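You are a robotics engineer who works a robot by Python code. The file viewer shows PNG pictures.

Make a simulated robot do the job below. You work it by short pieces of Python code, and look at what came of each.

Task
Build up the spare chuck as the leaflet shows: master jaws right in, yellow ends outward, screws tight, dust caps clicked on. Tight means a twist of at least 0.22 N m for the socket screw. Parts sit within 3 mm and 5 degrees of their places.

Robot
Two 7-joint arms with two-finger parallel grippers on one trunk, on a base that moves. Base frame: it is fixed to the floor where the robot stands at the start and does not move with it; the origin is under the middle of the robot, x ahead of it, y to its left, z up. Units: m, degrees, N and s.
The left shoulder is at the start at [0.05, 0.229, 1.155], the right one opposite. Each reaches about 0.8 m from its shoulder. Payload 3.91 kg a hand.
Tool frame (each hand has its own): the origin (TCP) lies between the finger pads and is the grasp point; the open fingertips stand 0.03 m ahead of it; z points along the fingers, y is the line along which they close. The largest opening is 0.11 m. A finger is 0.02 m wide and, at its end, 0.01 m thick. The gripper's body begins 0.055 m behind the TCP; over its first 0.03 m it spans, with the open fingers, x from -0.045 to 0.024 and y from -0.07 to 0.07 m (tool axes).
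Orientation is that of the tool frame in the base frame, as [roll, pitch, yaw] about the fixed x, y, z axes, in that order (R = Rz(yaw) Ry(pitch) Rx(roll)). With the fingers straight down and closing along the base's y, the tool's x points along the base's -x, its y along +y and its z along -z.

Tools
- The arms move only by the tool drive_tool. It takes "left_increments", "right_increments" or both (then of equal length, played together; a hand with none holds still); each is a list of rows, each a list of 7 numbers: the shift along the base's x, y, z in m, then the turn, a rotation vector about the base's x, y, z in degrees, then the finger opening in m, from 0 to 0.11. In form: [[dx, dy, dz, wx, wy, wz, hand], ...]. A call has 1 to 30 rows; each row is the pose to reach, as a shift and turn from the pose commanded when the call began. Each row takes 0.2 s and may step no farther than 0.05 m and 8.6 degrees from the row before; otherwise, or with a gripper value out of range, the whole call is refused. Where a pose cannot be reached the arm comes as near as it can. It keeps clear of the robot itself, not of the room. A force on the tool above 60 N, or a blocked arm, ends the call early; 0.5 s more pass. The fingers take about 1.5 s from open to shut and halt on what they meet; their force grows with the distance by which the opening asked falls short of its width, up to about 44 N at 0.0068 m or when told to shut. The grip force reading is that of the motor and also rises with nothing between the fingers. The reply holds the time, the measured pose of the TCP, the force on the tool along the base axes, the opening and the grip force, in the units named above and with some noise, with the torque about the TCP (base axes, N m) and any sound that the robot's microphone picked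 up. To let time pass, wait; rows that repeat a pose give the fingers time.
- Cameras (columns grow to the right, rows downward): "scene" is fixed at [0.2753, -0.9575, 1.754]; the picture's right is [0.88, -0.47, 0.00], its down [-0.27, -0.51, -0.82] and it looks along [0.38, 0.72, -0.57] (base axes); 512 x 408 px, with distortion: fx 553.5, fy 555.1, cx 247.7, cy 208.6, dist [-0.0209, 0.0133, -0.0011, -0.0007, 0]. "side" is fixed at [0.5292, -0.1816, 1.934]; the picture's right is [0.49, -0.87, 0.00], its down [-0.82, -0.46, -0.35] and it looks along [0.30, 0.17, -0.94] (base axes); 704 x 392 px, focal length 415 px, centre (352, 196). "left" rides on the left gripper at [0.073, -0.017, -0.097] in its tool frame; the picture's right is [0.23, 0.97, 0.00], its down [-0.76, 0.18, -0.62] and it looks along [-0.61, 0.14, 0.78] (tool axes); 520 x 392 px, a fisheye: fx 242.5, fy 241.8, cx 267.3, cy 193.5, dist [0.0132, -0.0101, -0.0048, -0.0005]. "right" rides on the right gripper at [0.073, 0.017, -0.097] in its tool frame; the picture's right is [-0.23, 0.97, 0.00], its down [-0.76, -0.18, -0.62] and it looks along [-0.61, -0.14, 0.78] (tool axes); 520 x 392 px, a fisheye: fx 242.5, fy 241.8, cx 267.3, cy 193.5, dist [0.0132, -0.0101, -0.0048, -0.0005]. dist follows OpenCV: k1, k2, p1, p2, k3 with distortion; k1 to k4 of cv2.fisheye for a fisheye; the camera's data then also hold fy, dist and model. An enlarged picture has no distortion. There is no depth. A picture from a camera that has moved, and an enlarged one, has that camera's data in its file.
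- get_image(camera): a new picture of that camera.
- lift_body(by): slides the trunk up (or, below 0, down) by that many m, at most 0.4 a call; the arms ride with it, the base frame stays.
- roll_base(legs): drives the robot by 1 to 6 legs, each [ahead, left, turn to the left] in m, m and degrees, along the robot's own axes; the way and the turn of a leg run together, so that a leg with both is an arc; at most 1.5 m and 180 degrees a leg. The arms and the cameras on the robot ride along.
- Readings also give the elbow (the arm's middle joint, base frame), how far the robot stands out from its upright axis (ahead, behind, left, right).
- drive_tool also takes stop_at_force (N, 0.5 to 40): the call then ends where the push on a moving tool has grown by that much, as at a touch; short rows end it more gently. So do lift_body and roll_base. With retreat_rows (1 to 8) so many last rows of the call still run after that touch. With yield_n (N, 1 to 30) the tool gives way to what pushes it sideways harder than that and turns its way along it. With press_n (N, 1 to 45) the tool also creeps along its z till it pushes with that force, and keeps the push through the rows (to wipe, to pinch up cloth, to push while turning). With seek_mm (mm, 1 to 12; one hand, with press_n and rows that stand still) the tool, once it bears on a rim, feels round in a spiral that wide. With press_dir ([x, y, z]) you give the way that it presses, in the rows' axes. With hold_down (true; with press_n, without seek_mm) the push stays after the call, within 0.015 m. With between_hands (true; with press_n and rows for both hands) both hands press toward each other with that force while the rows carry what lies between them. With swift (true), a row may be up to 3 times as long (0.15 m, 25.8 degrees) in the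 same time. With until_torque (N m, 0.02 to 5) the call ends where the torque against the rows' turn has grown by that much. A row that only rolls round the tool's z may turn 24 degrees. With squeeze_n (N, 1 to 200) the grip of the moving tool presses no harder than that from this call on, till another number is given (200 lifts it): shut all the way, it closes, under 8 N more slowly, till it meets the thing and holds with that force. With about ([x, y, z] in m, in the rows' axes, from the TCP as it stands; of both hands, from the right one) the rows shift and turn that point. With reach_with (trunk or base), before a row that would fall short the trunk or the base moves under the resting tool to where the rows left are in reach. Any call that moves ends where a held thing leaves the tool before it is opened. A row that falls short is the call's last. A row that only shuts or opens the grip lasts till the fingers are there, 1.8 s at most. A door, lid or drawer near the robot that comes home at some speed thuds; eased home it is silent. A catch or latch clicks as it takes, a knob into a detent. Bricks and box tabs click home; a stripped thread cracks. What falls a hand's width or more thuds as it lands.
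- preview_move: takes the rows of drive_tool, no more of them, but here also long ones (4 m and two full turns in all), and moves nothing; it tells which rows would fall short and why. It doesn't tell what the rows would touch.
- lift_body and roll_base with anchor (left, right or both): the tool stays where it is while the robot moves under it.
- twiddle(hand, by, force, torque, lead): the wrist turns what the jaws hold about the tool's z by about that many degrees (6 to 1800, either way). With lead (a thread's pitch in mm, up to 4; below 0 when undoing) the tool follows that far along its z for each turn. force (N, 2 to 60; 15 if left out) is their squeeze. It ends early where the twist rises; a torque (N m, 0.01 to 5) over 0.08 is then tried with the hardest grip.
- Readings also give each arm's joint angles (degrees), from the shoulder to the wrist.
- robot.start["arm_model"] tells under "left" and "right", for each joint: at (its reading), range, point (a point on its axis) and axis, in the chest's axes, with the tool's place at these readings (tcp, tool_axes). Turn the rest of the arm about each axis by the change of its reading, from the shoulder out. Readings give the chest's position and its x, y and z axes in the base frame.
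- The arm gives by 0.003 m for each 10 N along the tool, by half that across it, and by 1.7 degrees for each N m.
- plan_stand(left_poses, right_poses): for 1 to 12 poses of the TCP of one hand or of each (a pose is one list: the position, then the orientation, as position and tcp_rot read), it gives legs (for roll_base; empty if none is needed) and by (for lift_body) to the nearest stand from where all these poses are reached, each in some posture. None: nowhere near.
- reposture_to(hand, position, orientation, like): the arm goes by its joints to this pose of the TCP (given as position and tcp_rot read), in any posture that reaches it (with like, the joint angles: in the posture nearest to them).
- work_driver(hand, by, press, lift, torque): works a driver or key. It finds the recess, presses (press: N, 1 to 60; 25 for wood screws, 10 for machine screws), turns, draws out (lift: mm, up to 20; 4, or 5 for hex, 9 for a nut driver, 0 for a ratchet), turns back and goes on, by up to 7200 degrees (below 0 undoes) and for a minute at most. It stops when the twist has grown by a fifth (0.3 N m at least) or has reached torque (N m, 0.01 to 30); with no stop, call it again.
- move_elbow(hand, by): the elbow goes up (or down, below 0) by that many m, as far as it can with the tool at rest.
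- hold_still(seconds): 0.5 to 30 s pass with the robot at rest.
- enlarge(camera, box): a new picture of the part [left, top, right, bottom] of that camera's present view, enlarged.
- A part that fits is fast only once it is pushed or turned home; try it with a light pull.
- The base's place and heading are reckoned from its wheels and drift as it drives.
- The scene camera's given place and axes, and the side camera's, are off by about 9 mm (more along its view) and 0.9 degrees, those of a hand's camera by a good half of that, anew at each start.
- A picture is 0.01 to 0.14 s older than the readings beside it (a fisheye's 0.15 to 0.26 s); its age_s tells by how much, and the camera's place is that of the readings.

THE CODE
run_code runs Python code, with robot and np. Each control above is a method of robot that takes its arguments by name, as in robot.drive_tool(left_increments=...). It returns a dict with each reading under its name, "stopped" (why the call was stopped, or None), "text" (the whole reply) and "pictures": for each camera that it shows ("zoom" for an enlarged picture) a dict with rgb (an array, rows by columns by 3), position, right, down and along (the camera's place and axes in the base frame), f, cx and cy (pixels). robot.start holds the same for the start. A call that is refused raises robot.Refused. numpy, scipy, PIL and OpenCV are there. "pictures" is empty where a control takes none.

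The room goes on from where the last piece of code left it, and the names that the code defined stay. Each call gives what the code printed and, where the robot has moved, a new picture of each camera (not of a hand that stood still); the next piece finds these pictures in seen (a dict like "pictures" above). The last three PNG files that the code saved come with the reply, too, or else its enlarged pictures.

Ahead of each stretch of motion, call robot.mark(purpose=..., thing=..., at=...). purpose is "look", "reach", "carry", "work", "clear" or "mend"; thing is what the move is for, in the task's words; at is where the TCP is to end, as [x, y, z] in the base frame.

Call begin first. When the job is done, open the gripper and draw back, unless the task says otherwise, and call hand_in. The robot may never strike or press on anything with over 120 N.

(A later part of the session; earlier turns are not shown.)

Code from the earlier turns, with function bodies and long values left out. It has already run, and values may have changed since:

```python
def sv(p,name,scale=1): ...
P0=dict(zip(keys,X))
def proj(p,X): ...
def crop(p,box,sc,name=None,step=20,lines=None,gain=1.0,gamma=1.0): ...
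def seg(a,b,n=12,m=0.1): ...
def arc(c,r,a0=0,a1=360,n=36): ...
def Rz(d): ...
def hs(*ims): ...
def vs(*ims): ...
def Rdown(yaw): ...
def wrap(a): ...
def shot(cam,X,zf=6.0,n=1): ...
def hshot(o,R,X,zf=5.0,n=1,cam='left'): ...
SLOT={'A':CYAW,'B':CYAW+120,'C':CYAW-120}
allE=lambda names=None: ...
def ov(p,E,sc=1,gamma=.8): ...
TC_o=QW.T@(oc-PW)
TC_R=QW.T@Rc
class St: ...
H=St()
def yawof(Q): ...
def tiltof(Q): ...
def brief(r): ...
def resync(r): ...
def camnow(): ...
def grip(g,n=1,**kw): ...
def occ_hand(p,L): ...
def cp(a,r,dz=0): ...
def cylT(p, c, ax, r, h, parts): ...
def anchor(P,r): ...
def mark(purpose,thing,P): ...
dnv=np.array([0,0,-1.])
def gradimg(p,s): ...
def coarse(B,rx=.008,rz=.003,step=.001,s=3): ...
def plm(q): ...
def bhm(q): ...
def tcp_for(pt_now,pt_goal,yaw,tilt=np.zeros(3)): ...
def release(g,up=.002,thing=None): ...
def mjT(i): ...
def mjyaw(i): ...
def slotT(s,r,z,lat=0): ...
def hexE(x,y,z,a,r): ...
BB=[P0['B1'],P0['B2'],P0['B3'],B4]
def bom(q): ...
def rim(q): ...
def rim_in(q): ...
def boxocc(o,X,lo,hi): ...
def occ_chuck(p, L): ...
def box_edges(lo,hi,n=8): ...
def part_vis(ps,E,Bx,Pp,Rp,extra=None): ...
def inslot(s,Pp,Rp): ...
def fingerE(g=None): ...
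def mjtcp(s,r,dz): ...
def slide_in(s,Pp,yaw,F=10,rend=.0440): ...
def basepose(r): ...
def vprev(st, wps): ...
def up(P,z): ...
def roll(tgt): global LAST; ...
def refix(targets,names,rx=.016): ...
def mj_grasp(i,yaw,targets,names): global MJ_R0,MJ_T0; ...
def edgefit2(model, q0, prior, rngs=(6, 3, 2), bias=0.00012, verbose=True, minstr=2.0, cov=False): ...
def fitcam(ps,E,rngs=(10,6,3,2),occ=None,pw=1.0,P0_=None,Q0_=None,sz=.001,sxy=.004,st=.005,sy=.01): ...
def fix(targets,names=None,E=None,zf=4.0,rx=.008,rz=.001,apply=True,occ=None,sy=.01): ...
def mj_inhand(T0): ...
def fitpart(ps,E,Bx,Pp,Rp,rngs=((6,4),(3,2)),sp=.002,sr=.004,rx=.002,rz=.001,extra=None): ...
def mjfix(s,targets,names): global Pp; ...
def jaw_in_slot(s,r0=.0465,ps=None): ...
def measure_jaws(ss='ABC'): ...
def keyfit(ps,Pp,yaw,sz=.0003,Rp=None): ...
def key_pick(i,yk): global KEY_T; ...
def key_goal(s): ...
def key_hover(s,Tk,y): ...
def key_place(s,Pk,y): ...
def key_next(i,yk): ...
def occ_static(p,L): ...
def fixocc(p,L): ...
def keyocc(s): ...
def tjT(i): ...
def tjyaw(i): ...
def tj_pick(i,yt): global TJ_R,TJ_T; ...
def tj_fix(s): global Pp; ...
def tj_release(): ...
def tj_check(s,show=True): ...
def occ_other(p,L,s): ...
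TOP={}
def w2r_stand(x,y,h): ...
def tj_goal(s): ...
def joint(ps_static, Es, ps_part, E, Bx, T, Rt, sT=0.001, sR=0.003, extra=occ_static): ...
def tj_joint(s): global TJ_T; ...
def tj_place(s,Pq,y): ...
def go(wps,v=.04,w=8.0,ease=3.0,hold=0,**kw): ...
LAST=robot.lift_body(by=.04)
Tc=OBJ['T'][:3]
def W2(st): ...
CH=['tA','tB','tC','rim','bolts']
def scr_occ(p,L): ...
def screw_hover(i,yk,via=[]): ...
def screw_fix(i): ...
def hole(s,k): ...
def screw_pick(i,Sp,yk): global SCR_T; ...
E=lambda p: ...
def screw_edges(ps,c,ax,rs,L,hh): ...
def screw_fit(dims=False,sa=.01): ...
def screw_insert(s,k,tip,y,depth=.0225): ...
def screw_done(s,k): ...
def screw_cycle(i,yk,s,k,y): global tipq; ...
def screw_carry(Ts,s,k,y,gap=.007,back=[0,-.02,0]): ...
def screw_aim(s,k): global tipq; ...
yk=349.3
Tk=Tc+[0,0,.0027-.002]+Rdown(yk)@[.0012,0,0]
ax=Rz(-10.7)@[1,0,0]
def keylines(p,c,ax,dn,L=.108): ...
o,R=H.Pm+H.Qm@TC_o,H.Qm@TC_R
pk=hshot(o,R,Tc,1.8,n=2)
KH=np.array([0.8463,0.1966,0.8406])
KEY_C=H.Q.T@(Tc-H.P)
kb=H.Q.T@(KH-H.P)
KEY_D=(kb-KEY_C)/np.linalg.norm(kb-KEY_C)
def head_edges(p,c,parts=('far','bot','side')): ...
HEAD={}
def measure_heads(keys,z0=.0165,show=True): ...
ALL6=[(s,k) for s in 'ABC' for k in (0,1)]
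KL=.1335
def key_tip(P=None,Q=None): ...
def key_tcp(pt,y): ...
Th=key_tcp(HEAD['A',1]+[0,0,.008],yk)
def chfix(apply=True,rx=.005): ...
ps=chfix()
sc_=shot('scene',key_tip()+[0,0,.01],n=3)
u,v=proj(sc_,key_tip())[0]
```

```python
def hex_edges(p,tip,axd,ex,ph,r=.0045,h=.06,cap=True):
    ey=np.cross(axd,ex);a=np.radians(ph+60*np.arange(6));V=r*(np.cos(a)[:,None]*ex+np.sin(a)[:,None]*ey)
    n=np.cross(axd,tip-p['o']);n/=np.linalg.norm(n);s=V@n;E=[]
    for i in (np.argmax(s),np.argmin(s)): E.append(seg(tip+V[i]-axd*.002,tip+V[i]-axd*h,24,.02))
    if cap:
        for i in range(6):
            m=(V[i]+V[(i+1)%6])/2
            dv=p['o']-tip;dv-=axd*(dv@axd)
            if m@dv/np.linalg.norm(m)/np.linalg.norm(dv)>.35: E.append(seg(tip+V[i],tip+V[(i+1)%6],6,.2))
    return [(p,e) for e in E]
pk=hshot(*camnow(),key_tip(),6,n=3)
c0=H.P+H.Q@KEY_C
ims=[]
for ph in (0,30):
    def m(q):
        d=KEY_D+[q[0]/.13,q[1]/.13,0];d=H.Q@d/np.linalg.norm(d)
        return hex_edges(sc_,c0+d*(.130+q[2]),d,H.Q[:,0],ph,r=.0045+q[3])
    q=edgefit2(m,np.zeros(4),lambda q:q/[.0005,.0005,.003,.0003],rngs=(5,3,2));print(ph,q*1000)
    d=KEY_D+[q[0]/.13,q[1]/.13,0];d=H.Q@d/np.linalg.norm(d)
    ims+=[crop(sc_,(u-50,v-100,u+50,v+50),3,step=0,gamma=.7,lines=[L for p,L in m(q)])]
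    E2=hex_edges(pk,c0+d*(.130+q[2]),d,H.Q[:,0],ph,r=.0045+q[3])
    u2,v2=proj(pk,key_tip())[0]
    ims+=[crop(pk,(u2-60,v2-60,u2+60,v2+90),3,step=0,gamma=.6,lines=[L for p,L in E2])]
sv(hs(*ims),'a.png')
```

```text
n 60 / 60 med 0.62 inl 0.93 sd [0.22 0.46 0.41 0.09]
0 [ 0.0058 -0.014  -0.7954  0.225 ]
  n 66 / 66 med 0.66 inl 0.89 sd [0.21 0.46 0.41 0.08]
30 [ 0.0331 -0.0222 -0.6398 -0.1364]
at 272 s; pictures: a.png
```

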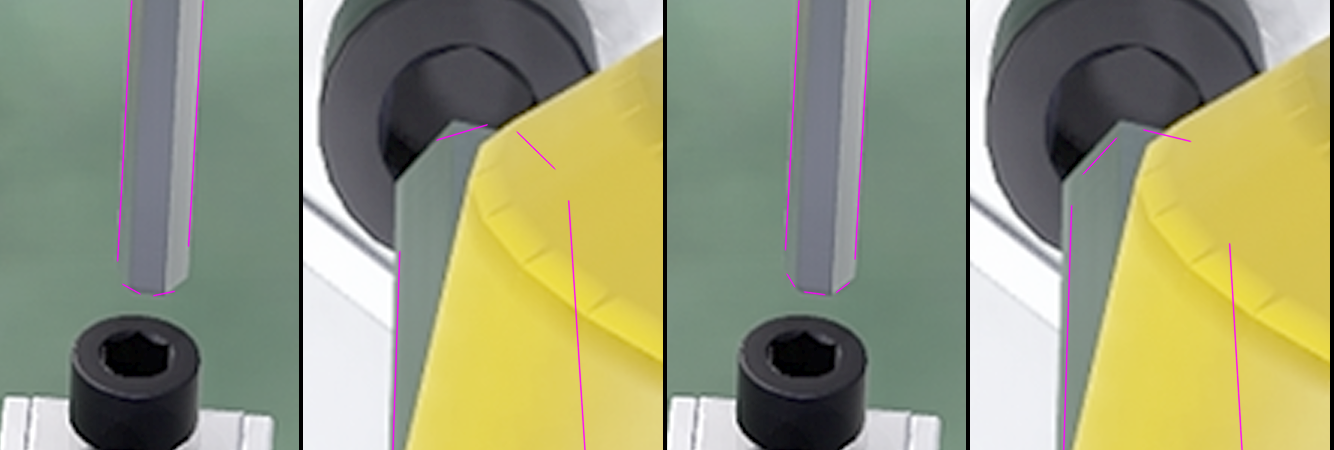

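```python
def key_model(ps,c0,Q,q):
    d=KEY_D+[q[0]/.13,q[1]/.13,0];d=Q@d/np.linalg.norm(d);tip=c0+d*(KL+q[2]);E=[]
    for p in ps:
        if p['cam']=='left':
            ex=Q[:,0];ey=np.cross(d,ex);V=lambda a:.0044*(np.cos(np.radians(a))*ex+np.sin(np.radians(a))*ey)
            E+=[(p,seg(tip+V(-90)-d*.002,tip+V(-90)-d*.04,14,.02)),(p,seg(tip+V(-90),tip+V(-30),6,.2)),(p,seg(tip+V(-30),tip+V(-30)*.55+V(30)*.45,5,.2))]
        else: E+=hex_edges(p,tip,d,Q[:,0],30,r=.0044)
    return E,tip
KL=.1295
m=lambda q:key_model([sc_,pk],c0,H.Q,q)[0]
q=edgefit2(m,np.zeros(3),lambda q:q/[.001,.001,.002],rngs=(6,4,2));print(q*1000)
u2,v2=proj(pk,key_tip())[0]
ims=[crop(sc_,(u-50,v-100,u+50,v+50),3,step=0,gamma=.7,lines=[L for p,L in m(q) if p is sc_]),crop(pk,(u2-60,v2-60,u2+60,v2+90),3,step=0,gamma=.6,lines=[L for p,L in m(q) if p is pk])]
tip=key_model([sc_],c0,H.Q,q)[1];print('tip vs head',(tip-HEAD['A',1])*1000)
# hex angle of the screw from the hand camera
def hexline(c,ph,r=.0047): return arc(c,r,ph,ph+360,7)
pk2=hshot(*camnow(),HEAD['A',1],6,n=3);u3,v3=proj(pk2,HEAD['A',1])[0]
ims.append(crop(pk2,(u3-75,v3-75,u3+75,v3+75),3,step=0,gamma=.5,lines=[hexline(HEAD['A',1],0),arc(HEAD['A',1],.0077)]))
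sv(hs(*ims),'a.png')
```

```text
n 90 / 91 med 0.42 inl 0.9 sd [0.05 0.06 0.11]
[ 0.1152 -0.4353  0.1683]
tip vs head [ 1.1927 -1.0696 12.8353]
at 272 s; pictures: a.png
```

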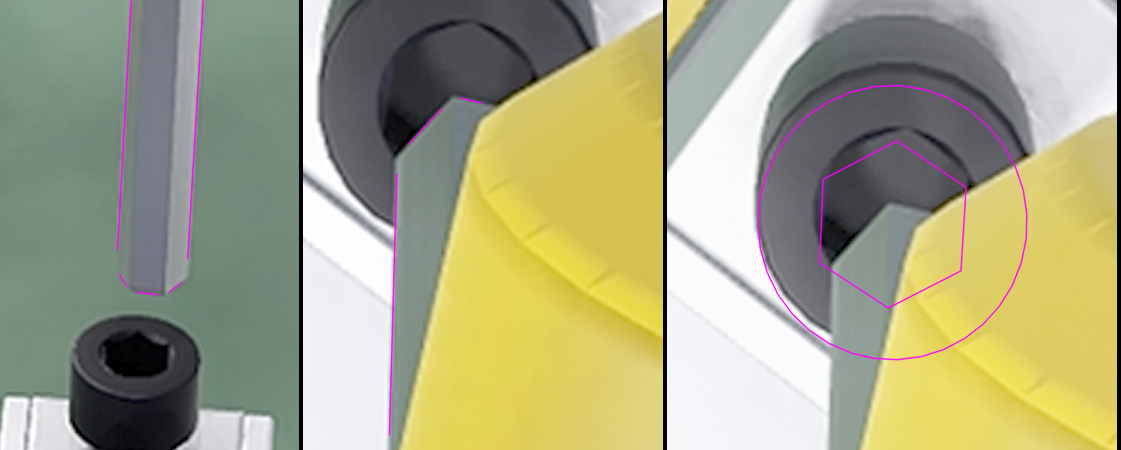

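```python
KEY_D=KEY_D+[q[0]/.13,q[1]/.13,0];KEY_D/=np.linalg.norm(KEY_D);KL+=q[2]
Th=key_tcp(HEAD['A',1]+[.0004,0,.005],yk);mark('work','socket screw',Th-[0,0,.015])
go([(Th,yk,None,0)],v=.01,hold=1)
LAST=robot.work_driver(hand='left',by=2500,press=10,lift=5,torque=.35);brief(LAST);resync(LAST)
print('tip vs hole',(key_tip()-hole('A',1))*1000)
```

```text
t 273.2 W [ 0.8077 -0.1487  1.0879] yaw -10.4 tilt [ 0.7 -0.4] F [-0.1, 0.2, -1.1] T [0.02, 0.02, 0.02] grip 0.0208 44.3 
  q [105.7, 40.1, -90.6, 89.6, -78.5, 99.0, 69.9] elbow [0.7482, 0.1215, 1.2275] stopped: None
  >> ["left joints allow a turn about the tool's z of: [240.0, -100.0]"]
t 335.2 W [ 0.808  -0.145   1.0803] yaw 155.2 tilt [0.6 0.2] F [0.7, 0.5, -0.9] T [-0.01, 0.01, -0.01] grip 0.0208 44.0 
  q [97.7, 40.1, -80.7, 90.3, -84.5, 104.2, -123.4] elbow [0.7554, 0.1223, 1.1994] stopped: None
  >> ['turned: 906.0']
tip vs hole [ 2.8743  2.7525 14.5453]
at 335 s; pictures: scene, left, side
```

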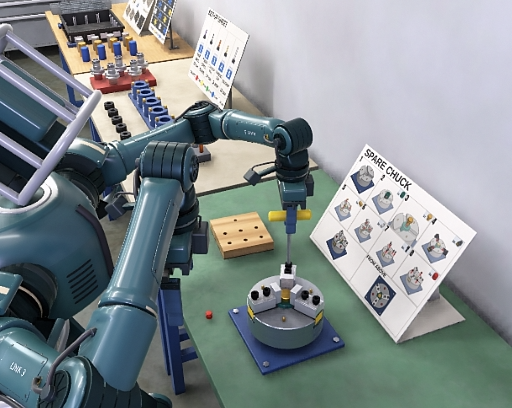

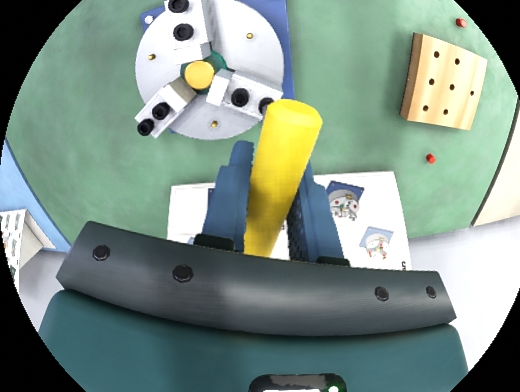

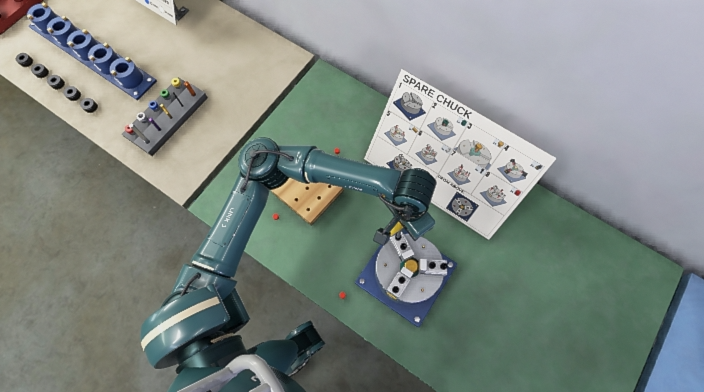

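```python
print(LAST['text'])
def unwrapJ():
    j=LAST['left_joint angles'][6]+275;H.yaw=j+wrap(H.yaw-j)
unwrapJ();print(H.yaw)
ps=chfix(rx=.006)
def look_key(s,k,z0,fitkey=True):
    c0=hole(s,k)+[0,0,z0]
    sc_=shot('scene',c0+[0,0,.01],n=3);pk=hshot(*camnow(),key_tip(),6,n=2)
    m=lambda q:head_edges(sc_,c0+q,('bot','side'))
    u,v=proj(sc_,c0)[0];u2,v2=proj(pk,key_tip())[0]
    E,tip=key_model([sc_,pk],H.P+H.Q@KEY_C,H.Q,np.zeros(3))
    print('tip vs hole',((tip-hole(s,k))*1000).round(2))
    sv(hs(crop(sc_,(u-60,v-100,u+60,v+60),3,step=0,gamma=.6,lines=[L for p,L in E+head_edges(sc_,c0) if p is sc_]),crop(sc_,(u-60,v-100,u+60,v+60),3,step=0,gamma=.6),crop(pk,(u2-80,v2-80,u2+80,v2+80),3,step=0,gamma=.6,lines=[L for p,L in E if p is pk]+[arc(c0,.0077)])),'a.png')
    return sc_,pk
sc_,pk=look_key('A',1,.0132)
```

```text
time: 335.2
left_position: [0.8166, -0.1636, 1.0826]
left_tcp_rot: [179.6, 0.5, 154.7]
left_wrist_force: [0.7, 0.5, -0.9]
left_wrist_torque: [-0.01, 0.01, -0.01]
left_grip_width: 0.0208
left_gripper_force: 44.0
left_joint angles: [97.7, 40.1, -80.7, 90.3, -84.5, 104.2, -123.4]
left_elbow: [0.7554, 0.1223, 1.1994]
right_position: [0.4825, -0.3801, 1.2156]
right_tcp_rot: [180.0, 0.0, 149.5]
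right_wrist_force: [-0.2, -0.2, 0.3]
right_wrist_torque: [0.0, 0.0, 0.03]
right_grip_width: 0.1101
right_gripper_force: 0.0
right_joint angles: [117.6, 41.9, -71.9, 113.0, -54.1, 113.0, -98.0]
right_elbow: [0.3004, -0.5826, 1.2803]
trunk travel left (down, up): [-0.38, 0.123]
robot x, y, heading: [0.287, -0.0892, -30.6]
stands out: [0.542, 0.295, 0.48, 0.488]
chest position: [0.289, -0.0857, 1.1605]
chest axes: [[0.8615, -0.5078, -0.0001], [0.5078, 0.8615, -0.0001], [0.0001, 0.0, 1.0]]
turned: 906.0
155.23586831932286
  n 1111 / 1192 med 0.89 inl 0.75 sd [0.07 0.07 0.06 0.25 0.26 0.24]
fix: P [ 0.8046 -0.1453  1.0783] moved mm [-3.42 -0.25 -1.96] yaw 155.30 tilt [ 0.88 -0.28]
tip vs hole [ 0.04  1.51 12.61]
at 335 s; pictures: a.png
```

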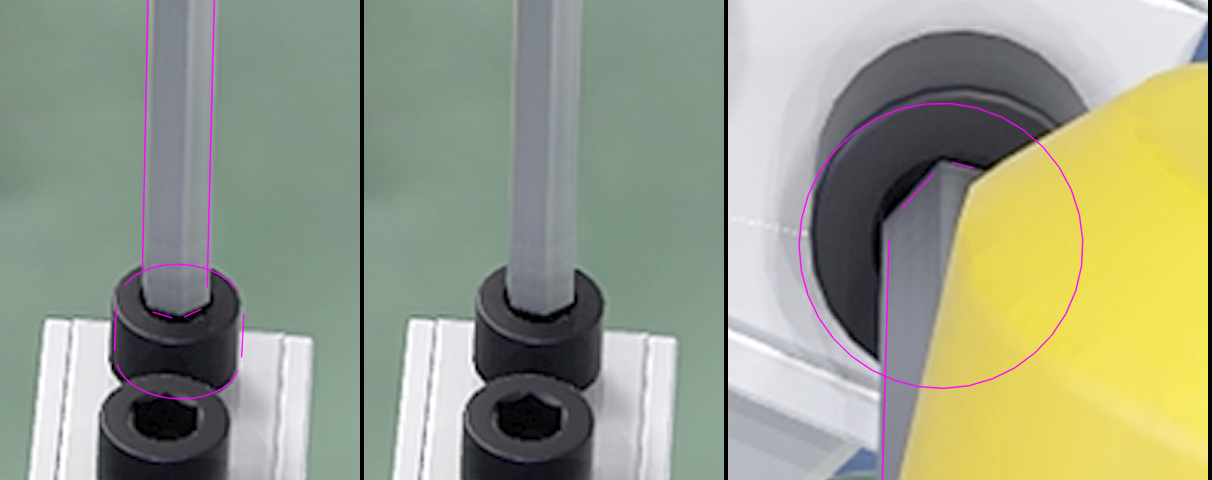

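```python
def drive(s,k,z,gap=.004,by=2500,dxy=np.zeros(3),tq=.35):
    global LAST
    hp=up(HEAD[s,k],hole(s,k)[2]+z)+dxy
    Th=key_tcp(hp+[0,0,gap],H.yaw);mark('work','socket screw',Th-[0,0,gap+.007])
    go([(Th,None,None,0)],v=.01,hold=1)
    LAST=robot.work_driver(hand='left',by=by,press=10,lift=5,torque=tq);brief(LAST);resync(LAST);unwrapJ()
drive('A',1,.0132,dxy=np.array([-.0002,.0003,0]))
ps=chfix(rx=.006)
sc_,pk=look_key('A',1,.0105)
```

```text
t 336.4 W [ 0.8061 -0.1475  1.082 ] yaw 155.2 tilt [-0.5  0.7] F [0.3, 1.4, -0.6] T [0.02, 0.01, 0.04] grip 0.0208 43.9 
  q [100.8, 39.3, -84.3, 88.4, -81.6, 103.3, -124.4] elbow [0.7516, 0.1198, 1.2077] stopped: None
  >> ["left joints allow a turn about the tool's z of: [40.0, -300.0]"]
t 380.6 W [ 0.8054 -0.1476  1.0712] yaw -110.2 tilt [ 0.  -0.5] F [1.1, -0.1, -0.4] T [-0.03, -0.05, 0.0] grip 0.0208 44.5 
  q [97.1, 40.5, -81.2, 90.7, -84.3, 102.9, -28.9] elbow [0.7585, 0.121, 1.1906] stopped: the twist has grown
  >> ['turned: 559.0', 'stopped: the twist has grown']
  n 1041 / 1093 med 0.82 inl 0.78 sd [0.05 0.05 0.05 0.2  0.19 0.17]
fix: P [ 0.8066 -0.1482  1.0706] moved mm [ 1.24 -0.59 -0.67] yaw -110.28 tilt [ 0.23 -0.1 ]
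tip vs hole [0.79 0.79 4.81]
at 381 s; pictures: scene, left, side, a.png
```

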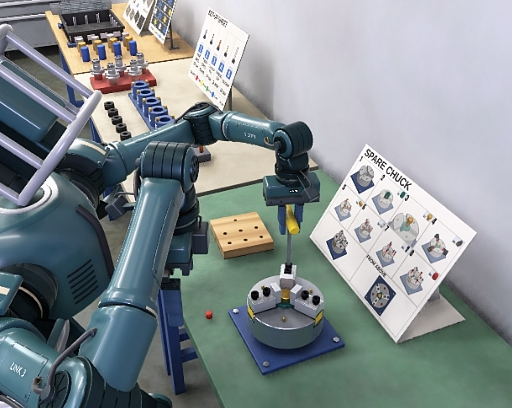

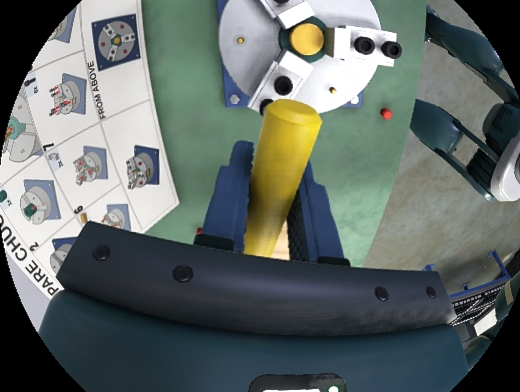

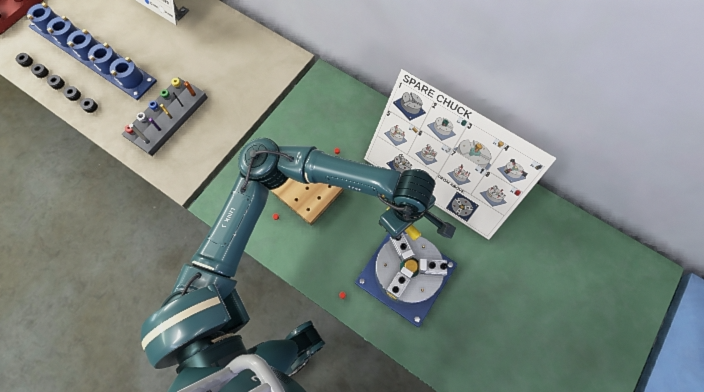

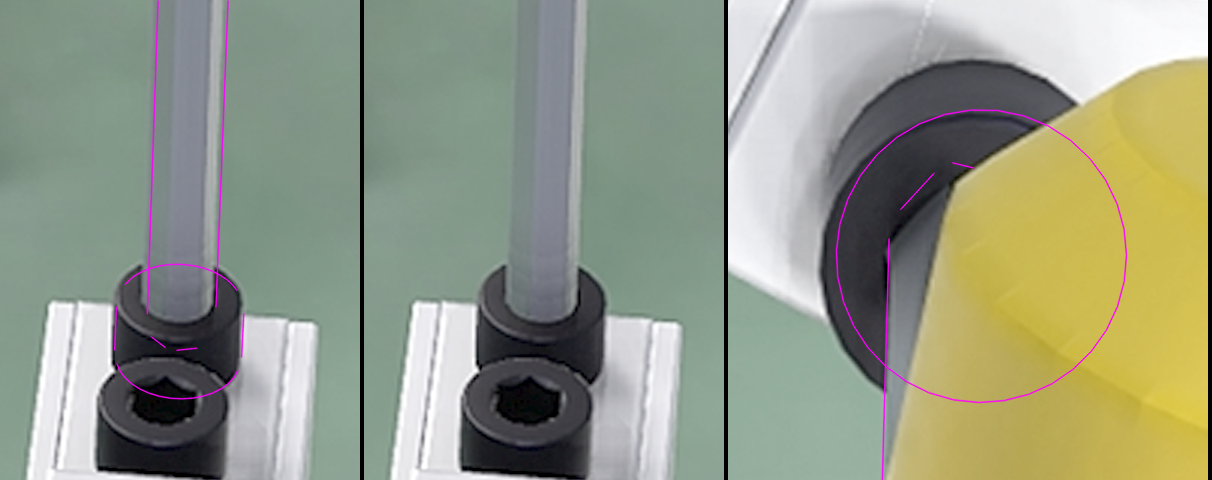

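```python
def next_screw(s,k,y=None,zc=.030,gap=.007):
    y=H.yaw if y is None else y
    Th=key_tcp(HEAD[s,k]+[0,0,gap],y);mark('carry','T-handle hex key',Th)
    zt=key_tcp(hole(s,k)+[0,0,zc],y)[2]
    go([(H.P+[0,0,.009],None,None,.002),(up(H.P,zt),None,None,.007),(up(Th,zt),y,None,.005),(Th,y,None,0)],v=.018,hold=1)
    return chfix(rx=.005)
def key_fit(s,k,z,upd=True):
    global KEY_D,KL
    sc_=shot('scene',key_tip()+[0,0,.005],n=3);pk=hshot(*camnow(),key_tip(),6,n=2);c0=H.P+H.Q@KEY_C
    m=lambda q:key_model([sc_,pk],c0,H.Q,q)[0]
    q=edgefit2(m,np.zeros(3),lambda q:q/[.001,.001,.001],rngs=(8,5,3,2));print('key moved in hand',(q*1000).round(2))
    hp=up(HEAD[s,k],hole(s,k)[2]+z)
    u,v=proj(sc_,hp)[0];u2,v2=proj(pk,key_tip())[0];E=m(q)
    print('tip vs head',((key_model([sc_],c0,H.Q,q)[1]-hp)*1000).round(2))
    sv(hs(crop(sc_,(u-60,v-100,u+60,v+60),3,step=0,gamma=.6,lines=[L for p,L in E+head_edges(sc_,hp) if p is sc_]),crop(pk,(u2-80,v2-100,u2+80,v2+60),3,step=0,gamma=.6,lines=[L for p,L in E if p is pk]+[arc(hp,.0077)])),'a.png')
    if upd: KEY_D=KEY_D+[q[0]/.13,q[1]/.13,0];KEY_D/=np.linalg.norm(KEY_D);KL+=q[2]
next_screw('A',0);key_fit('A',0,.017)
```

```text
t 382.5 W [ 0.7903 -0.1691  1.0896] yaw -110.1 tilt [-0.5 -0.3] F [0.6, -0.2, -0.3] T [0.02, -0.01, -0.01] grip 0.0208 43.6 
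  q [102.1, 36.3, -84.6, 88.4, -79.9, 102.6, -26.5] elbow [0.7539, 0.1001, 1.2137] stopped: None
  >> ["left joints allow a turn about the tool's z of: [140.0, -200.0]"]
  n 1120 / 1181 med 1.11 inl 0.71 sd [0.06 0.05 0.04 0.18 0.19 0.14]
fix: P [ 0.7917 -0.171   1.0904] moved mm [ 0.89 -0.32  0.4 ] yaw -110.17 tilt [-0.27  0.05]
  n 85 / 85 med 2.07 inl 0.44 sd [0.09 0.07 0.17]
key moved in hand [-0.03  0.3   0.32]
tip vs head [ 0.01 -0.08  7.32]
at 383 s; pictures: scene, left, side, a.png
```

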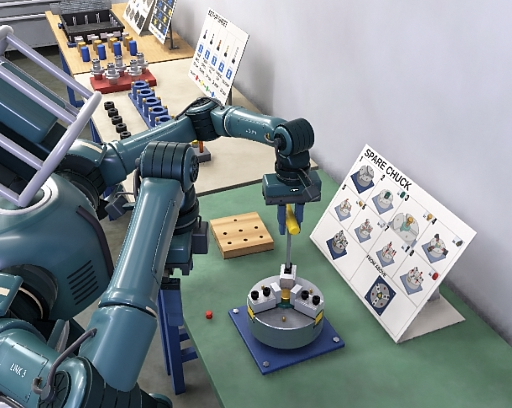

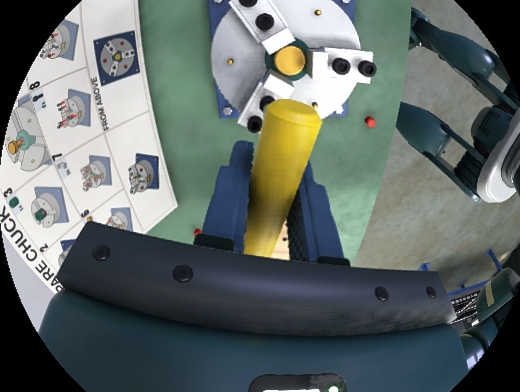

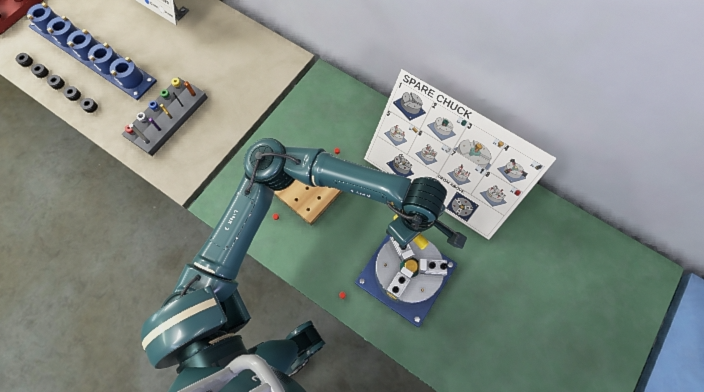

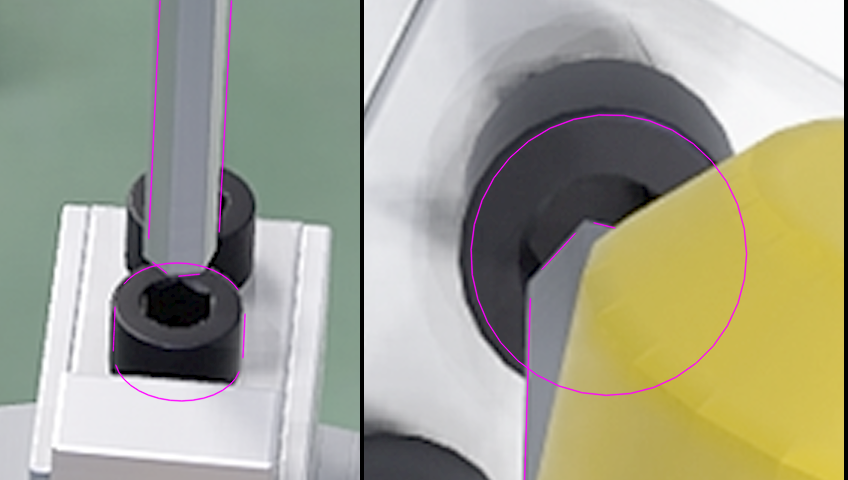

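```python
TURN={('A',1):1465}
def drive(s,k,gap=.0045,by=2500,dxy=np.zeros(3),tq=.35,z=None):
    global LAST
    z=.017-TURN.get((s,k),0)/360*.0015 if z is None else z
    hp=up(HEAD[s,k],hole(s,k)[2]+z)+dxy
    Th=key_tcp(hp+[0,0,gap],H.yaw);mark('work','socket screw',Th-[0,0,gap+.006])
    e=key_tip()-hp;tl=np.linalg.norm(tiltof(H.Q));print('tip vs head',(e*1000).round(2),'lean',round(tl,2))
    if not(np.linalg.norm(e[:2])<.001 and .003<e[2]<.0095 and tl<.6): go([(Th,None,None,0)],v=.01,hold=1)
    LAST=robot.work_driver(hand='left',by=by,press=10,lift=5,torque=tq);brief(LAST);resync(LAST);unwrapJ()
    TURN[s,k]=TURN.get((s,k),0)+abs(LAST['turned']);print('total turned',TURN[s,k])
    chfix(rx=.006);look_key(s,k,max(.017-TURN[s,k]/360*.0015,.0105))
drive('A',0)
```

```text
tip vs head [ 0.01 -0.08  7.32] lean 0.27
t 440.7 W [ 0.7932 -0.1708  1.0786] yaw 147.1 tilt [-0.3  0.2] F [0.0, -0.5, -0.9] T [0.01, -0.01, 0.0] grip 0.0208 44.0 
  q [98.7, 36.4, -81.6, 88.8, -82.8, 103.8, -129.0] elbow [0.754, 0.1017, 1.2003] stopped: None
  >> ['turned: 786.0']
total turned 786.0
  n 1004 / 1020 med 1.22 inl 0.65 sd [0.08 0.07 0.06 0.25 0.28 0.23]
fix: P [ 0.7928 -0.1677  1.078 ] moved mm [-0.45  3.07 -0.66] yaw 147.20 tilt [-0.51 -0.26]
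tip vs hole [ 0.67  1.42 11.87]
at 441 s; pictures: scene, left, side, a.png
```

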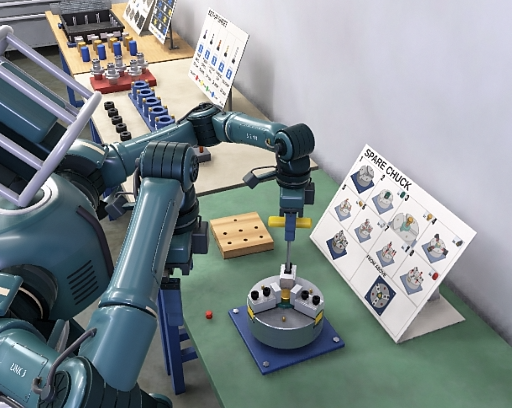

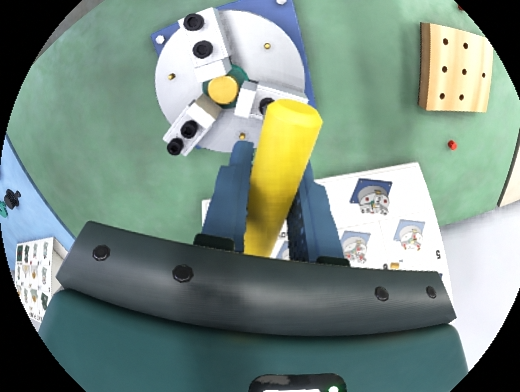

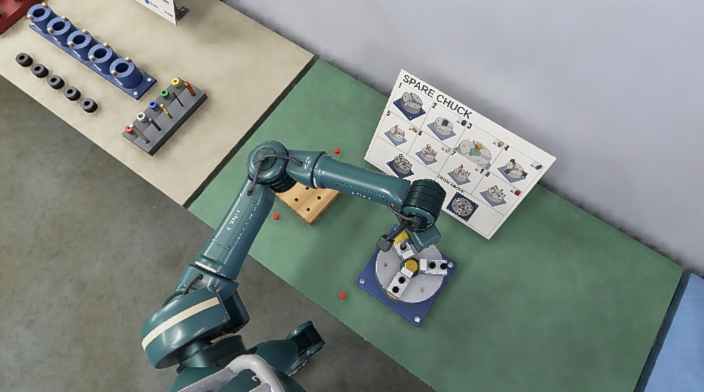

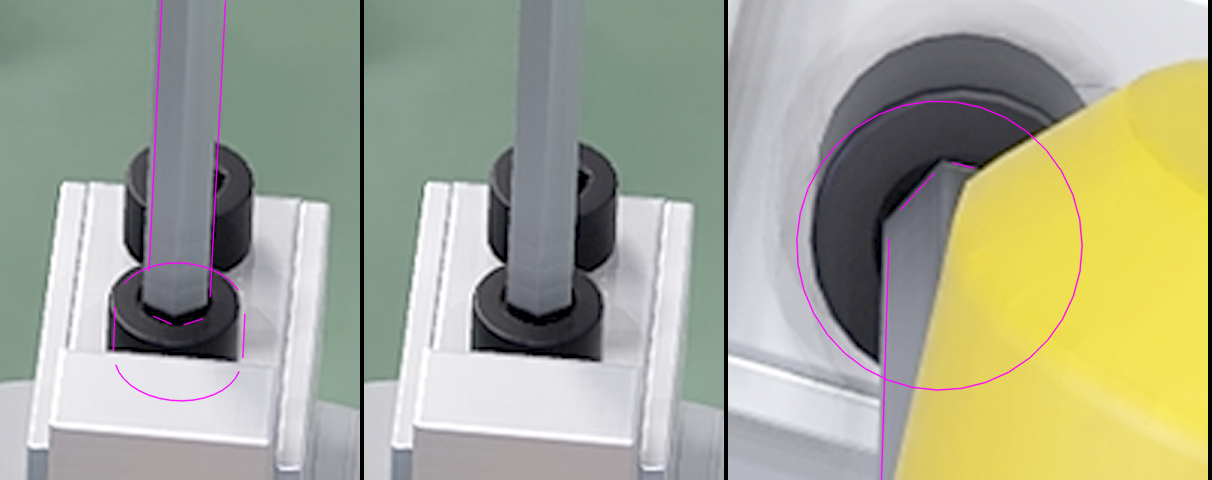

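```python
def drive2(s,k):
    d=key_tip()-HEAD[s,k];d[2]=0;print('tip aside',(d*1000).round(2));assert np.linalg.norm(d)<.002
    drive(s,k,dxy=d*.8)
drive2('A',0)
```

```text
tip aside [0.67 0.79 0.  ]
tip vs head [ 0.13  0.16 -1.86] lean 0.57
t 441.8 W [ 0.7913 -0.1682  1.0845] yaw 147.5 tilt [0.4 0.3] F [0.3, -0.3, -0.6] T [0.02, 0.0, 0.0] grip 0.0208 43.7 
  q [102.2, 36.3, -85.3, 89.0, -80.6, 102.2, -128.4] elbow [0.7509, 0.1049, 1.2128] stopped: None
  >> ["left joints allow a turn about the tool's z of: [40.0, -300.0]"]
t 504.4 W [ 0.7933 -0.1686  1.0774] yaw 136.4 tilt [0.1 0.1] F [-0.2, -0.3, 0.0] T [-0.01, 0.01, 0.02] grip 0.0208 43.8 
  q [97.1, 36.3, -79.8, 89.5, -84.4, 104.6, -139.2] elbow [0.7583, 0.1017, 1.192] stopped: None
  >> ['turned: 351.0']
total turned 1137.0
  n 1033 / 1058 med 1.13 inl 0.71 sd [0.08 0.07 0.06 0.25 0.28 0.23]
fix: P [ 0.7923 -0.1673  1.0762] moved mm [-1.01  1.31 -1.12] yaw 136.56 tilt [-0.11 -0.17]
tip vs hole [ 0.89  1.9  10.15]
at 504 s; pictures: scene, left, side, a.png
```

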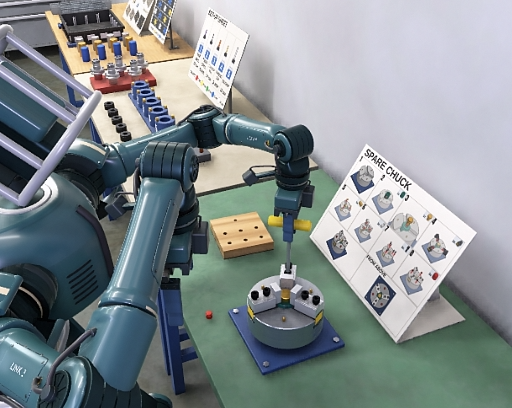

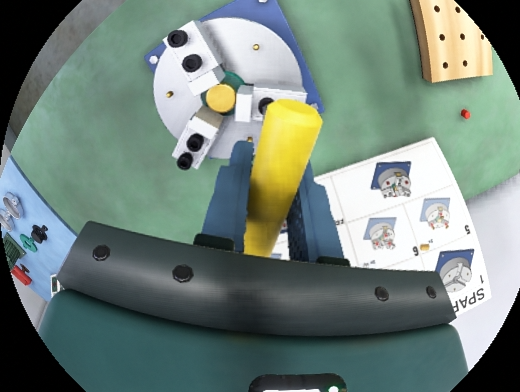

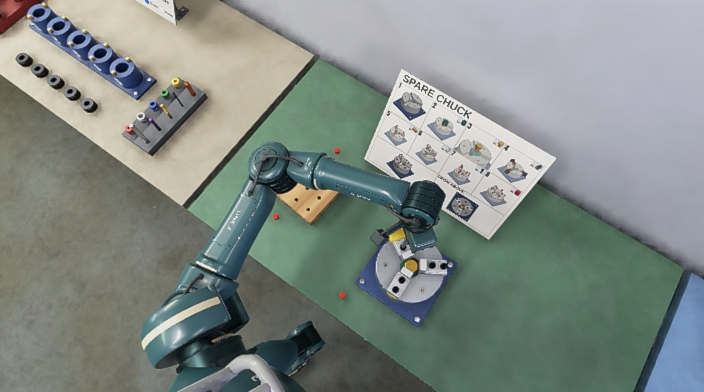

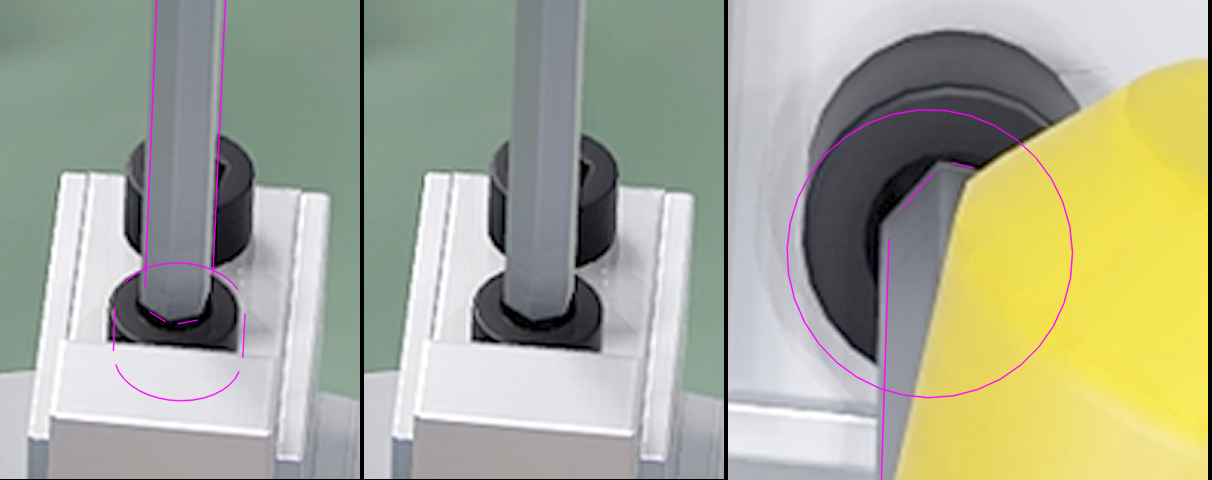

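```python
d=key_tip()-HEAD['A',0];d[2]=0;print(d*1000)
drive('A',0,dxy=d*.9,z=.0112)
print(LAST['text'].split('\n')[-3:])
```

```text
[0.8999 1.2678 0.    ]
tip vs head [ 0.09  0.13 -1.05] lean 0.21
t 505.5 W [ 0.7926 -0.1667  1.0789] yaw 136.4 tilt [0.1 0.1] F [-0.4, -0.5, -0.8] T [-0.01, -0.02, 0.06] grip 0.0208 44.6 
  q [100.1, 36.4, -83.4, 89.2, -82.0, 102.8, -139.5] elbow [0.755, 0.105, 1.2043] stopped: None
  >> ["left joints allow a turn about the tool's z of: [30.0, -310.0]"]
t 522.9 W [ 0.7905 -0.1672  1.0688] yaw -51.3 tilt [-0.9 -1.1] F [-0.6, -0.5, -0.1] T [0.04, 0.11, -0.01] grip 0.0208 44.5 
  q [103.5, 37.6, -90.2, 89.9, -78.3, 97.1, 32.0] elbow [0.7539, 0.11, 1.2183] stopped: the twist has grown
  >> ['turned: 65.0', 'stopped: the twist has grown']
total turned 1202.0
  n 832 / 858 med 0.76 inl 0.8 sd [0.09 0.08 0.04 0.26 0.32 0.22]
fix: P [ 0.794  -0.1696  1.0704] moved mm [ 3.53 -2.39  1.61] yaw -51.11 tilt [-0.97 -0.53]
tip vs hole [-0.4   0.72  4.37]
['chest axes: [[0.8614, -0.5079, 0.0002], [0.5079, 0.8614, 0.0], [-0.0002, 0.0001, 1.0]]', 'turned: 65.0', 'stopped: the twist has grown']
at 523 s; pictures: scene, left, side, a.png
```

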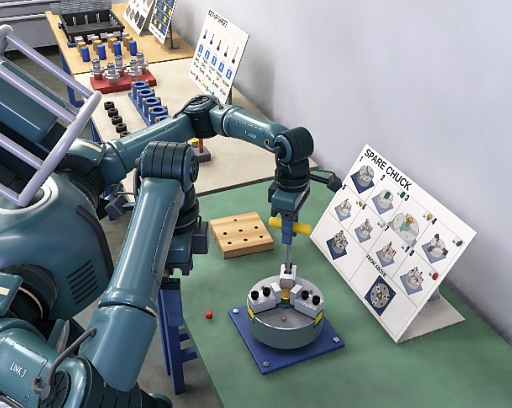

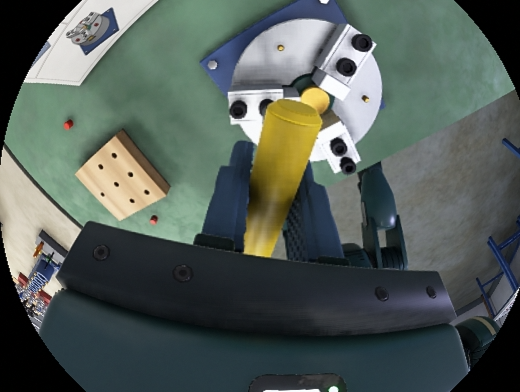

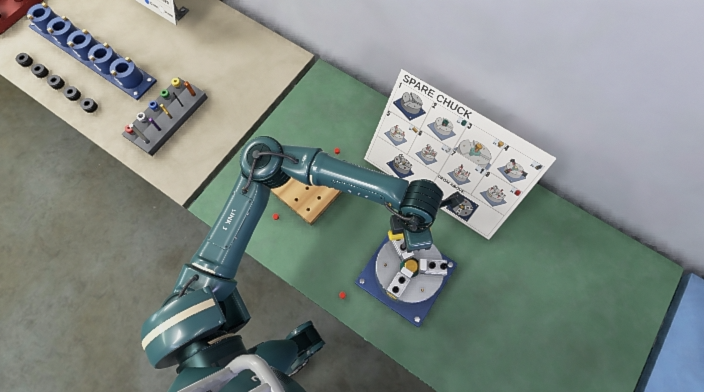

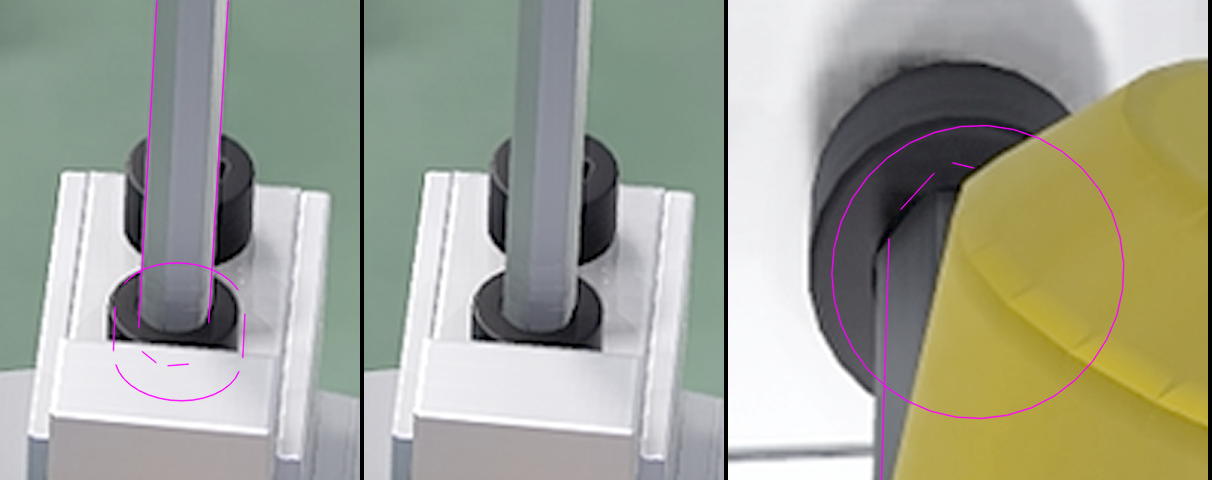

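```python
next_screw('C',0,y=360);key_fit('C',0,.017)
```

```text
t 525.8 W [ 0.788  -0.2504  1.0889] yaw -0.3 tilt [ 0.6 -0.1] F [0.1, 0.2, -0.5] T [-0.02, -0.04, 0.0] grip 0.0208 43.7 
  q [106.1, 21.8, -92.3, 74.7, -77.1, 97.3, 83.3] elbow [0.7442, 0.025, 1.24] stopped: None
  >> ["left joints allow a turn about the tool's z of: [250.0, -90.0]"]
  n 932 / 967 med 1.37 inl 0.64 sd [0.1  0.09 0.05 0.28 0.31 0.26]
fix: P [ 0.787  -0.2504  1.0893] moved mm [ 1.43  0.24 -0.81] yaw -0.12 tilt [0.08 0.53]
  n 89 / 91 med 1.39 inl 0.72 sd [0.06 0.07 0.12]
key moved in hand [ 0.07 -0.73 -0.94]
tip vs head [1.68 2.15 7.13]
at 526 s; pictures: scene, left, side, a.png
```

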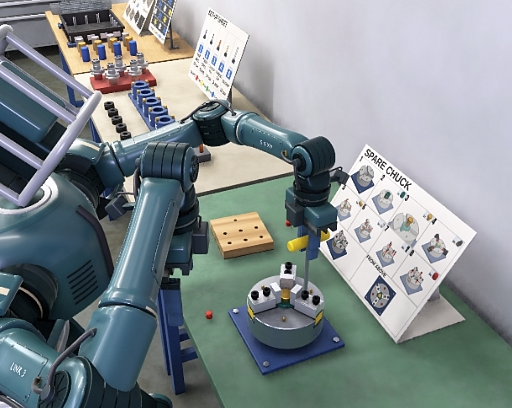

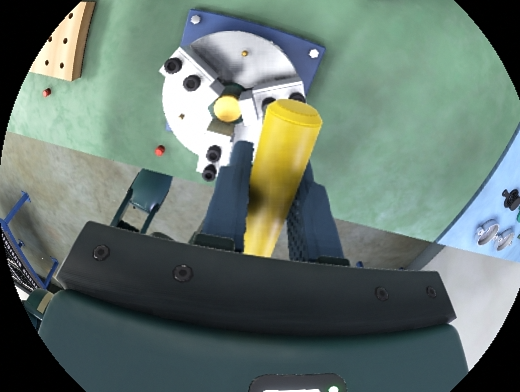

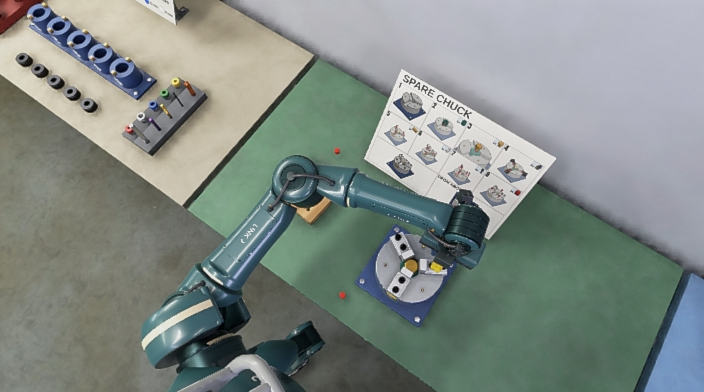

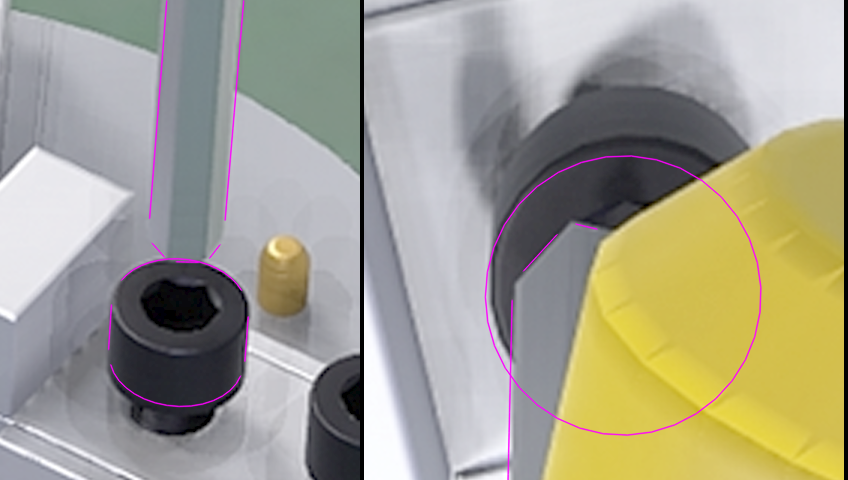

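```python
def head_rel(s,k,z):
    hp=up(HEAD[s,k],hole(s,k)[2]+z);pk=hshot(*camnow(),hp,6,n=2)
    full=lambda q:[arc(hp+q-[0,0,.0006],.0079,0,355,72),cylT(pk,hp+q,dnv,.008,.0102,['bot'])[0][1]]
    hd=H.held;H.held=[(KEY_C+[-.046,-.0115,-.008],KEY_C+[.045,.0115,.008]),(KEY_C+[-.006,-.006,0],KEY_C+[.006,.006,.131])]
    keep=[~occ_hand(pk,L) for L in full(np.zeros(3))];H.held=hd
    def m(q):
        E=[]
        for L,kp in zip(full(q),keep):
            idx=np.where(kp)[0]
            for g in np.split(idx,np.where(np.diff(idx)>1)[0]+1):
                if len(g)>=4: E.append((pk,L[g]))
        return E
    d=coarse(m(np.zeros(3)),.0015,0,.00025,2);q=edgefit2(m,d,lambda q:q/[.0015,.0015,.0001],rngs=(4,3,2));q[2]=0
    print('head by hand camera',(q*1000).round(2));u2,v2=proj(pk,hp)[0]
    sv(crop(pk,(u2-80,v2-100,u2+80,v2+60),2,step=0,gamma=.6,lines=[L for p,L in m(q)]),'b.png');return q
dq=head_rel('C',0,.017)
```

```text
n 17 / 17 med 0.69 inl 0.82 sd [0.19 0.08 0.1 ]
head by hand camera [ 0.96 -0.13  0.  ]
at 526 s; pictures: b.png
```

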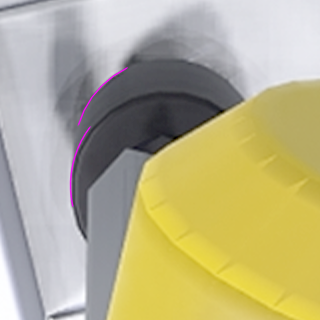

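```python
drive('C',0,dxy=.7*dq)
```

```text
tip vs head [1.01 2.24 7.13] lean 0.53
t 526.8 W [ 0.7863 -0.2516  1.086 ] yaw -0.1 tilt [ 0.3 -0.5] F [-0.4, -0.3, -1.3] T [-0.01, -0.03, -0.02] grip 0.0208 44.1 
  q [105.7, 22.0, -92.2, 75.0, -77.1, 96.7, 83.3] elbow [0.7426, 0.0298, 1.2382] stopped: None
  >> ["left joints allow a turn about the tool's z of: [250.0, -90.0]"]
t 580.9 W [ 0.786  -0.2486  1.0792] yaw 137.3 tilt [ 1.  -0.1] F [0.2, -0.5, -0.7] T [-0.03, 0.02, 0.01] grip 0.0208 44.1 
  q [99.2, 22.2, -82.6, 76.3, -85.1, 102.2, -137.8] elbow [0.7455, 0.0248, 1.2084] stopped: None
  >> ['turned: 767.0']
total turned 767.0
  n 923 / 955 med 1.24 inl 0.68 sd [0.1  0.11 0.07 0.42 0.4  0.34]
fix: P [ 0.7831 -0.2469  1.0776] moved mm [-2.94  1.71 -1.6 ] yaw 137.19 tilt [ 0.82 -0.73]
tip vs hole [ 0.08 -0.01 12.46]
at 581 s; pictures: scene, left, side, a.png
```

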